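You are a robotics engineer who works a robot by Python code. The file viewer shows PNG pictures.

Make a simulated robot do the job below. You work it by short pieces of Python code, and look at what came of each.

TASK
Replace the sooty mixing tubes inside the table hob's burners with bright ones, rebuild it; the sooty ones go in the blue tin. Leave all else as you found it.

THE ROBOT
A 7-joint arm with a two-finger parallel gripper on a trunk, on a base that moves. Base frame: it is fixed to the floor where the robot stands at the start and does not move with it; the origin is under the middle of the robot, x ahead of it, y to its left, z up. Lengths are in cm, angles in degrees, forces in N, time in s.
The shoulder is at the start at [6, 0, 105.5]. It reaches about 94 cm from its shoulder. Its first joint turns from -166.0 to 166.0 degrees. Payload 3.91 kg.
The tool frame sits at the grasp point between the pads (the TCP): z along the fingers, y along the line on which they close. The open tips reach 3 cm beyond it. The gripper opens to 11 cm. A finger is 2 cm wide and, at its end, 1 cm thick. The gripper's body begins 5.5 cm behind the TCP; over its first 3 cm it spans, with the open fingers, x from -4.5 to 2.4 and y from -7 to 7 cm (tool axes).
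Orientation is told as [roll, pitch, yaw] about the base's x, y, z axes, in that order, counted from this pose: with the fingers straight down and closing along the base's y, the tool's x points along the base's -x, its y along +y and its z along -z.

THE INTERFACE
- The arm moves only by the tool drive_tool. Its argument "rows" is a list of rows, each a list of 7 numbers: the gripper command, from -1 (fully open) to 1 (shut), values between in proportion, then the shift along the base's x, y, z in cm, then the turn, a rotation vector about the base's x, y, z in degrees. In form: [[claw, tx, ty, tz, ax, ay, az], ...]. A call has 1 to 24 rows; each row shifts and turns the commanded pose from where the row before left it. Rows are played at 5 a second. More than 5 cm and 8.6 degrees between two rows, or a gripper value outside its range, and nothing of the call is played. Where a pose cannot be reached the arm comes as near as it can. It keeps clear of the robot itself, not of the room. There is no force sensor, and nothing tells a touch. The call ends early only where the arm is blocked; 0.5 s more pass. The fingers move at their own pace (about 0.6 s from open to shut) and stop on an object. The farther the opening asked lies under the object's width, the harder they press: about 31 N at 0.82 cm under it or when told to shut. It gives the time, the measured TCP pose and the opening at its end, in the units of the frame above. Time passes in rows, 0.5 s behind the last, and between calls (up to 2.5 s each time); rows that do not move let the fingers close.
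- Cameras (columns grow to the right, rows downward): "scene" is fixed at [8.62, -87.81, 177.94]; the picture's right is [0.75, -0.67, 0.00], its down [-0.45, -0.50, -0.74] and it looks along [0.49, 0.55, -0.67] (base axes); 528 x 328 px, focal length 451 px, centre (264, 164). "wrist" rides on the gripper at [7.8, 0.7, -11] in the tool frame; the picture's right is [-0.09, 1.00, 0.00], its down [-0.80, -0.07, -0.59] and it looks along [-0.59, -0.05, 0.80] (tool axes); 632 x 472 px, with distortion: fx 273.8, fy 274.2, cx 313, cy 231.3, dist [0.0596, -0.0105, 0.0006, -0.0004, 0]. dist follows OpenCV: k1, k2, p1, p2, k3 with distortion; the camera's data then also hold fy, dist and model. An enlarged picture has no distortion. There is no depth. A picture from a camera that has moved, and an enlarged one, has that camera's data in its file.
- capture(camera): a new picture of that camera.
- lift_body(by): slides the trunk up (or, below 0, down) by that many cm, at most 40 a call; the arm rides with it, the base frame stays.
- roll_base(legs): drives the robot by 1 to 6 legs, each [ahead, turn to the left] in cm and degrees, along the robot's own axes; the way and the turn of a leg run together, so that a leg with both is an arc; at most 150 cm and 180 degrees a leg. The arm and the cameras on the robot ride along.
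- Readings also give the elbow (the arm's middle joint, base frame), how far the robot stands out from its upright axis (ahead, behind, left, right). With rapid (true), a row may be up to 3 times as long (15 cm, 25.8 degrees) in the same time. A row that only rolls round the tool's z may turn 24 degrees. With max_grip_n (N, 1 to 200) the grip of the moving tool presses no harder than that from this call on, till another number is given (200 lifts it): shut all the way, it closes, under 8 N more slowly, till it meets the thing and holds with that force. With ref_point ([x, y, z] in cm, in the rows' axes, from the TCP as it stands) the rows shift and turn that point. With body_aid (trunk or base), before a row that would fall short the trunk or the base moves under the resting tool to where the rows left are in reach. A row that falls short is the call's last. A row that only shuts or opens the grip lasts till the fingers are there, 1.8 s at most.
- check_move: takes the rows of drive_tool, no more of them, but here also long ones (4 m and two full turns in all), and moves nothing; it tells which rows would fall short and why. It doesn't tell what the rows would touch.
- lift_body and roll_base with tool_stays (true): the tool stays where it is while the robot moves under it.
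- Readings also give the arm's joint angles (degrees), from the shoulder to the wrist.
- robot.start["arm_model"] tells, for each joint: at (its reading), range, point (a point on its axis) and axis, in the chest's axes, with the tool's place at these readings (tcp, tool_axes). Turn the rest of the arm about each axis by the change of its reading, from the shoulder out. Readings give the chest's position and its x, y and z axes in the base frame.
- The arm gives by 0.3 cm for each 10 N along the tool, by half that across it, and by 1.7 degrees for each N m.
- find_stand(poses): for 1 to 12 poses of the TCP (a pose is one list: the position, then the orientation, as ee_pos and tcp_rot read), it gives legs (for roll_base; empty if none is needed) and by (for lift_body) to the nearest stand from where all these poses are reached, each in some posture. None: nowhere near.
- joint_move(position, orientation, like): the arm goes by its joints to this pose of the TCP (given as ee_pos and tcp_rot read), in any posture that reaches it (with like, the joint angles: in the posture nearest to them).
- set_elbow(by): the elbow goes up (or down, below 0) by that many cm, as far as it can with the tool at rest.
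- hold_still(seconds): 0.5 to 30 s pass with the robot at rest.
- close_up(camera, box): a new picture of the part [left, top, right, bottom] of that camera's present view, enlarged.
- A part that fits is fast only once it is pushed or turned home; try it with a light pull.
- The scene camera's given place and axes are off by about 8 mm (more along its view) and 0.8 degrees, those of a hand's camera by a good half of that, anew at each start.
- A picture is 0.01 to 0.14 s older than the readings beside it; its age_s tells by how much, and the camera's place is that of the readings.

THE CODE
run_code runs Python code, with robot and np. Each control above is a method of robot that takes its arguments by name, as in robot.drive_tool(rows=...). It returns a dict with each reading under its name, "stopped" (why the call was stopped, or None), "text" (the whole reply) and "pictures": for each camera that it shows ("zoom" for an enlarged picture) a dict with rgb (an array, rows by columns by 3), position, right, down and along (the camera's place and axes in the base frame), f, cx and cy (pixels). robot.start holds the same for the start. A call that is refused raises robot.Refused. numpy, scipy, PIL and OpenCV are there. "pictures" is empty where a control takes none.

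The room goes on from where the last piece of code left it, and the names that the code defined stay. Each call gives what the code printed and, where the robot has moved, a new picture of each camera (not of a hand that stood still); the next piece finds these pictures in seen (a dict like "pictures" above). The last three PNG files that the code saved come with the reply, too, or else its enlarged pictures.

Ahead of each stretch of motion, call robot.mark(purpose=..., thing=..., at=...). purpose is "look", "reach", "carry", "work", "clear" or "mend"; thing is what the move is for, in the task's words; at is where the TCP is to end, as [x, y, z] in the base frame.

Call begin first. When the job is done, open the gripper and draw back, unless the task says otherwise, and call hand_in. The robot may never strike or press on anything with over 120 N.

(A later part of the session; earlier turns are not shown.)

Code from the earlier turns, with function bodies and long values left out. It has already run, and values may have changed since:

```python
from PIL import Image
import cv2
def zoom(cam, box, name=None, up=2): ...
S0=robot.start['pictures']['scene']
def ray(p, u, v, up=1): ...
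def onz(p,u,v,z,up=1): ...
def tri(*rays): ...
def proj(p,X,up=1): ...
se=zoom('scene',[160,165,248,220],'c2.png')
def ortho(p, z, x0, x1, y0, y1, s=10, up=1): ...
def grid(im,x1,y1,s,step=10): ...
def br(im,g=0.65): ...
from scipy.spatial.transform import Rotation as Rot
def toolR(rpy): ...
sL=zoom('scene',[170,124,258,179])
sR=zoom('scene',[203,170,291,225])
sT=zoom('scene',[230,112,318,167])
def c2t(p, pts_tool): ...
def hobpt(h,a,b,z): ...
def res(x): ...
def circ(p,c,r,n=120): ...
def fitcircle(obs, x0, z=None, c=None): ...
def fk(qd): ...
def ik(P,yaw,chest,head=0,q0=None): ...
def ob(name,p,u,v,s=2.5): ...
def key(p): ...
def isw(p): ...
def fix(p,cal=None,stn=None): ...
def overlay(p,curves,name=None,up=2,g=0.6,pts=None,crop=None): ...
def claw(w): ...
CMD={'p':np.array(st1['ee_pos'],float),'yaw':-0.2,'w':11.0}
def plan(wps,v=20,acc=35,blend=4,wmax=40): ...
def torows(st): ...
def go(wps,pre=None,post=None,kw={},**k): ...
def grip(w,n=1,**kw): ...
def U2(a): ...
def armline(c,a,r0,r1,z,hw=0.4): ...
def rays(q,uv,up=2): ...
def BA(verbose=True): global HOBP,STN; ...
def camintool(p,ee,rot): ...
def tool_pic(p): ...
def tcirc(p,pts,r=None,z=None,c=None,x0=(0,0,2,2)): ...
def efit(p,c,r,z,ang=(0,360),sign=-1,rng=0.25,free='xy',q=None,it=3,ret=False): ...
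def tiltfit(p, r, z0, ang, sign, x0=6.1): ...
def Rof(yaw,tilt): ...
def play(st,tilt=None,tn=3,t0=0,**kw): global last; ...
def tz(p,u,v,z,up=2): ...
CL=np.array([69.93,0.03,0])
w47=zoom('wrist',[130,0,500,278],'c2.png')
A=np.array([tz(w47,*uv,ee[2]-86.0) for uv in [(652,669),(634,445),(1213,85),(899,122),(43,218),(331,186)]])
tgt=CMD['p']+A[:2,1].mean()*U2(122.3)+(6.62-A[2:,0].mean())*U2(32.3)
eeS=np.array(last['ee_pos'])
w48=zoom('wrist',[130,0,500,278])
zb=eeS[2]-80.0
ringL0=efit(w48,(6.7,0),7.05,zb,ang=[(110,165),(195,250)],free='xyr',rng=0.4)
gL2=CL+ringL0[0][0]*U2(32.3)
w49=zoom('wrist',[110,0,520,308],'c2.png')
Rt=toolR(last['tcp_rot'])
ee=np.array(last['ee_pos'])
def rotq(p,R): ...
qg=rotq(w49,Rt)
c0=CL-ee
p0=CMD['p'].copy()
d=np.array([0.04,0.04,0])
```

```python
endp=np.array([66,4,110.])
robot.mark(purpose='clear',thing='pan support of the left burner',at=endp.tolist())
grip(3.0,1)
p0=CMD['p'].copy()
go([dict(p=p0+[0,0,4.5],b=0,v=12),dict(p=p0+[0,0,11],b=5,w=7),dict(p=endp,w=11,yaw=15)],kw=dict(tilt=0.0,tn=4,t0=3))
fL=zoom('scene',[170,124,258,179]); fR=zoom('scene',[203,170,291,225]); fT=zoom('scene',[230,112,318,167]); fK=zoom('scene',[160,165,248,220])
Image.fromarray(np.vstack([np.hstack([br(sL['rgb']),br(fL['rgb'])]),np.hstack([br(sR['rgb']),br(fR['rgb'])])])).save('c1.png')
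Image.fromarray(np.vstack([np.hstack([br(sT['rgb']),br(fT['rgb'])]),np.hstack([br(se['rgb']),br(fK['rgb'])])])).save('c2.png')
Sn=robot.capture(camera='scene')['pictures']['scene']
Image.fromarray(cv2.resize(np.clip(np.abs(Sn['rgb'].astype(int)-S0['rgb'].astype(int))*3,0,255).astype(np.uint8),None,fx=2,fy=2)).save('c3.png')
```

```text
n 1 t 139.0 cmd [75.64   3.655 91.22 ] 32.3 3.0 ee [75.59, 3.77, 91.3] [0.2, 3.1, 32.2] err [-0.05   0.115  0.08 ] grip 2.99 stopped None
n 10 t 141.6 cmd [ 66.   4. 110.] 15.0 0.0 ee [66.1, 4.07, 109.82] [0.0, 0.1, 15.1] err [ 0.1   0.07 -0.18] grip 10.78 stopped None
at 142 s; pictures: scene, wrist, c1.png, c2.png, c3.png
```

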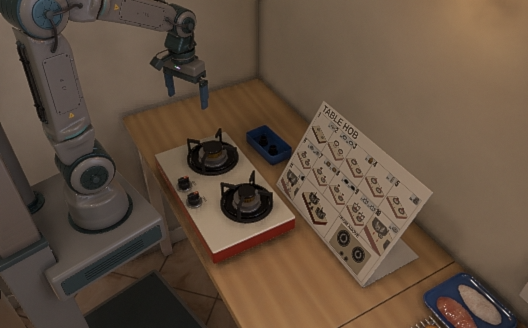

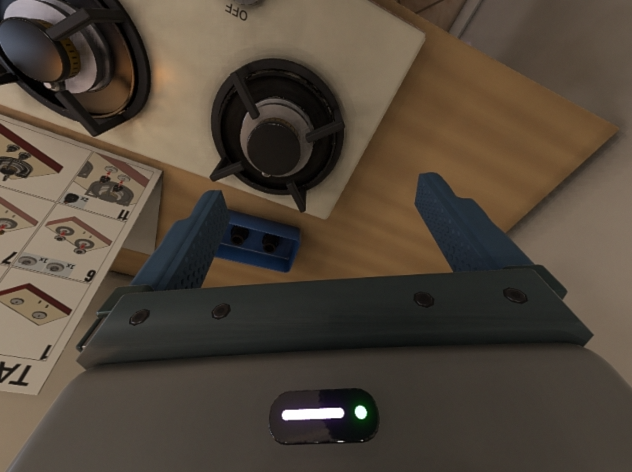

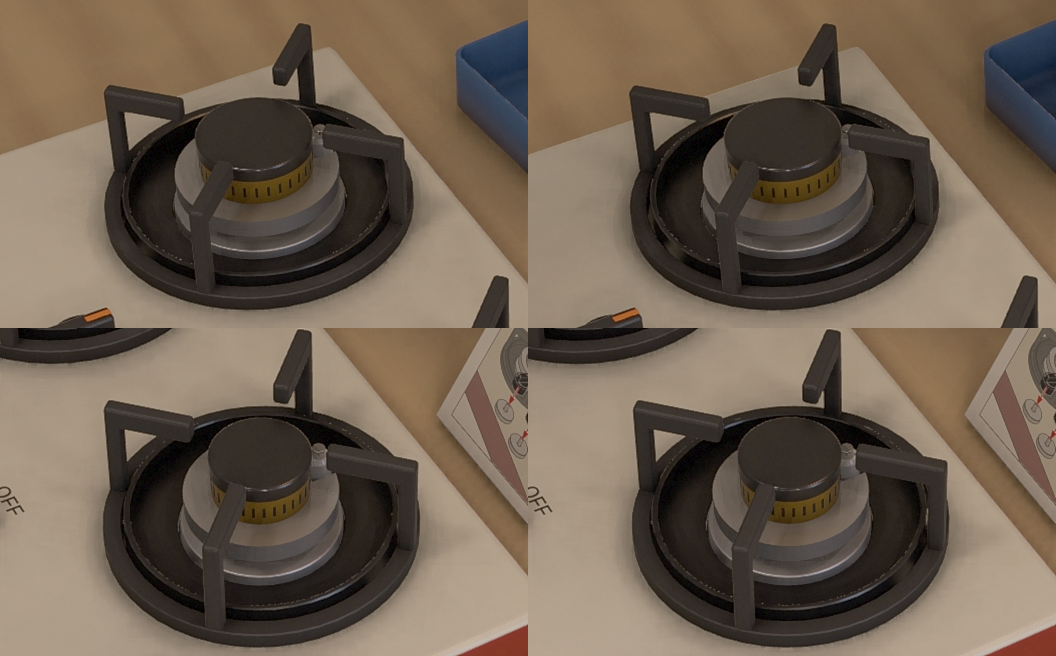

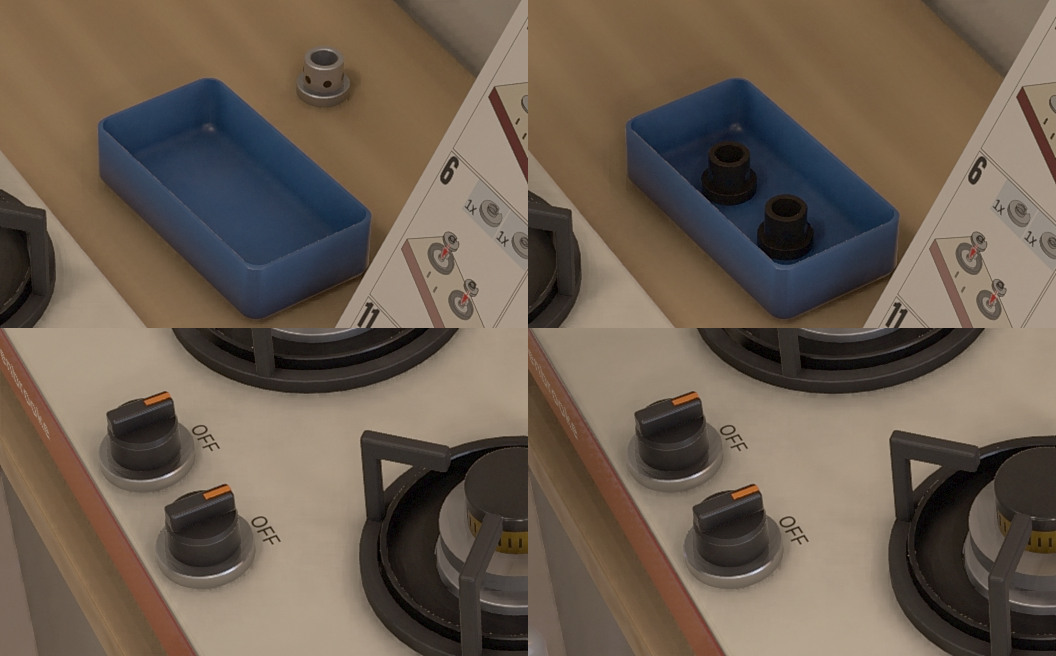

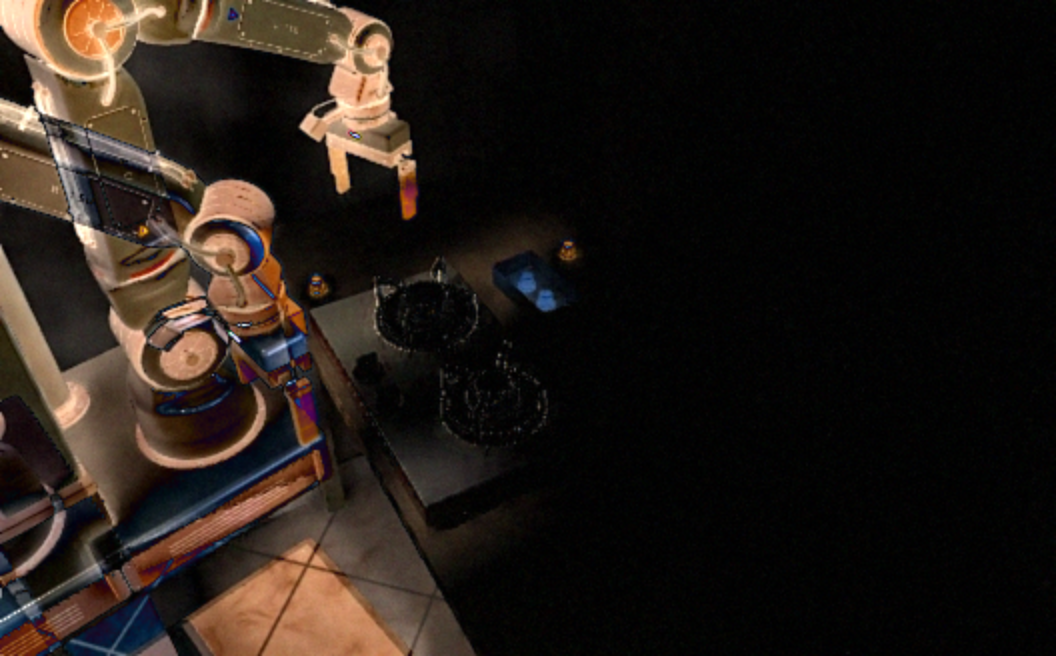

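Request:
hand_in()

```text
Handed in.
```

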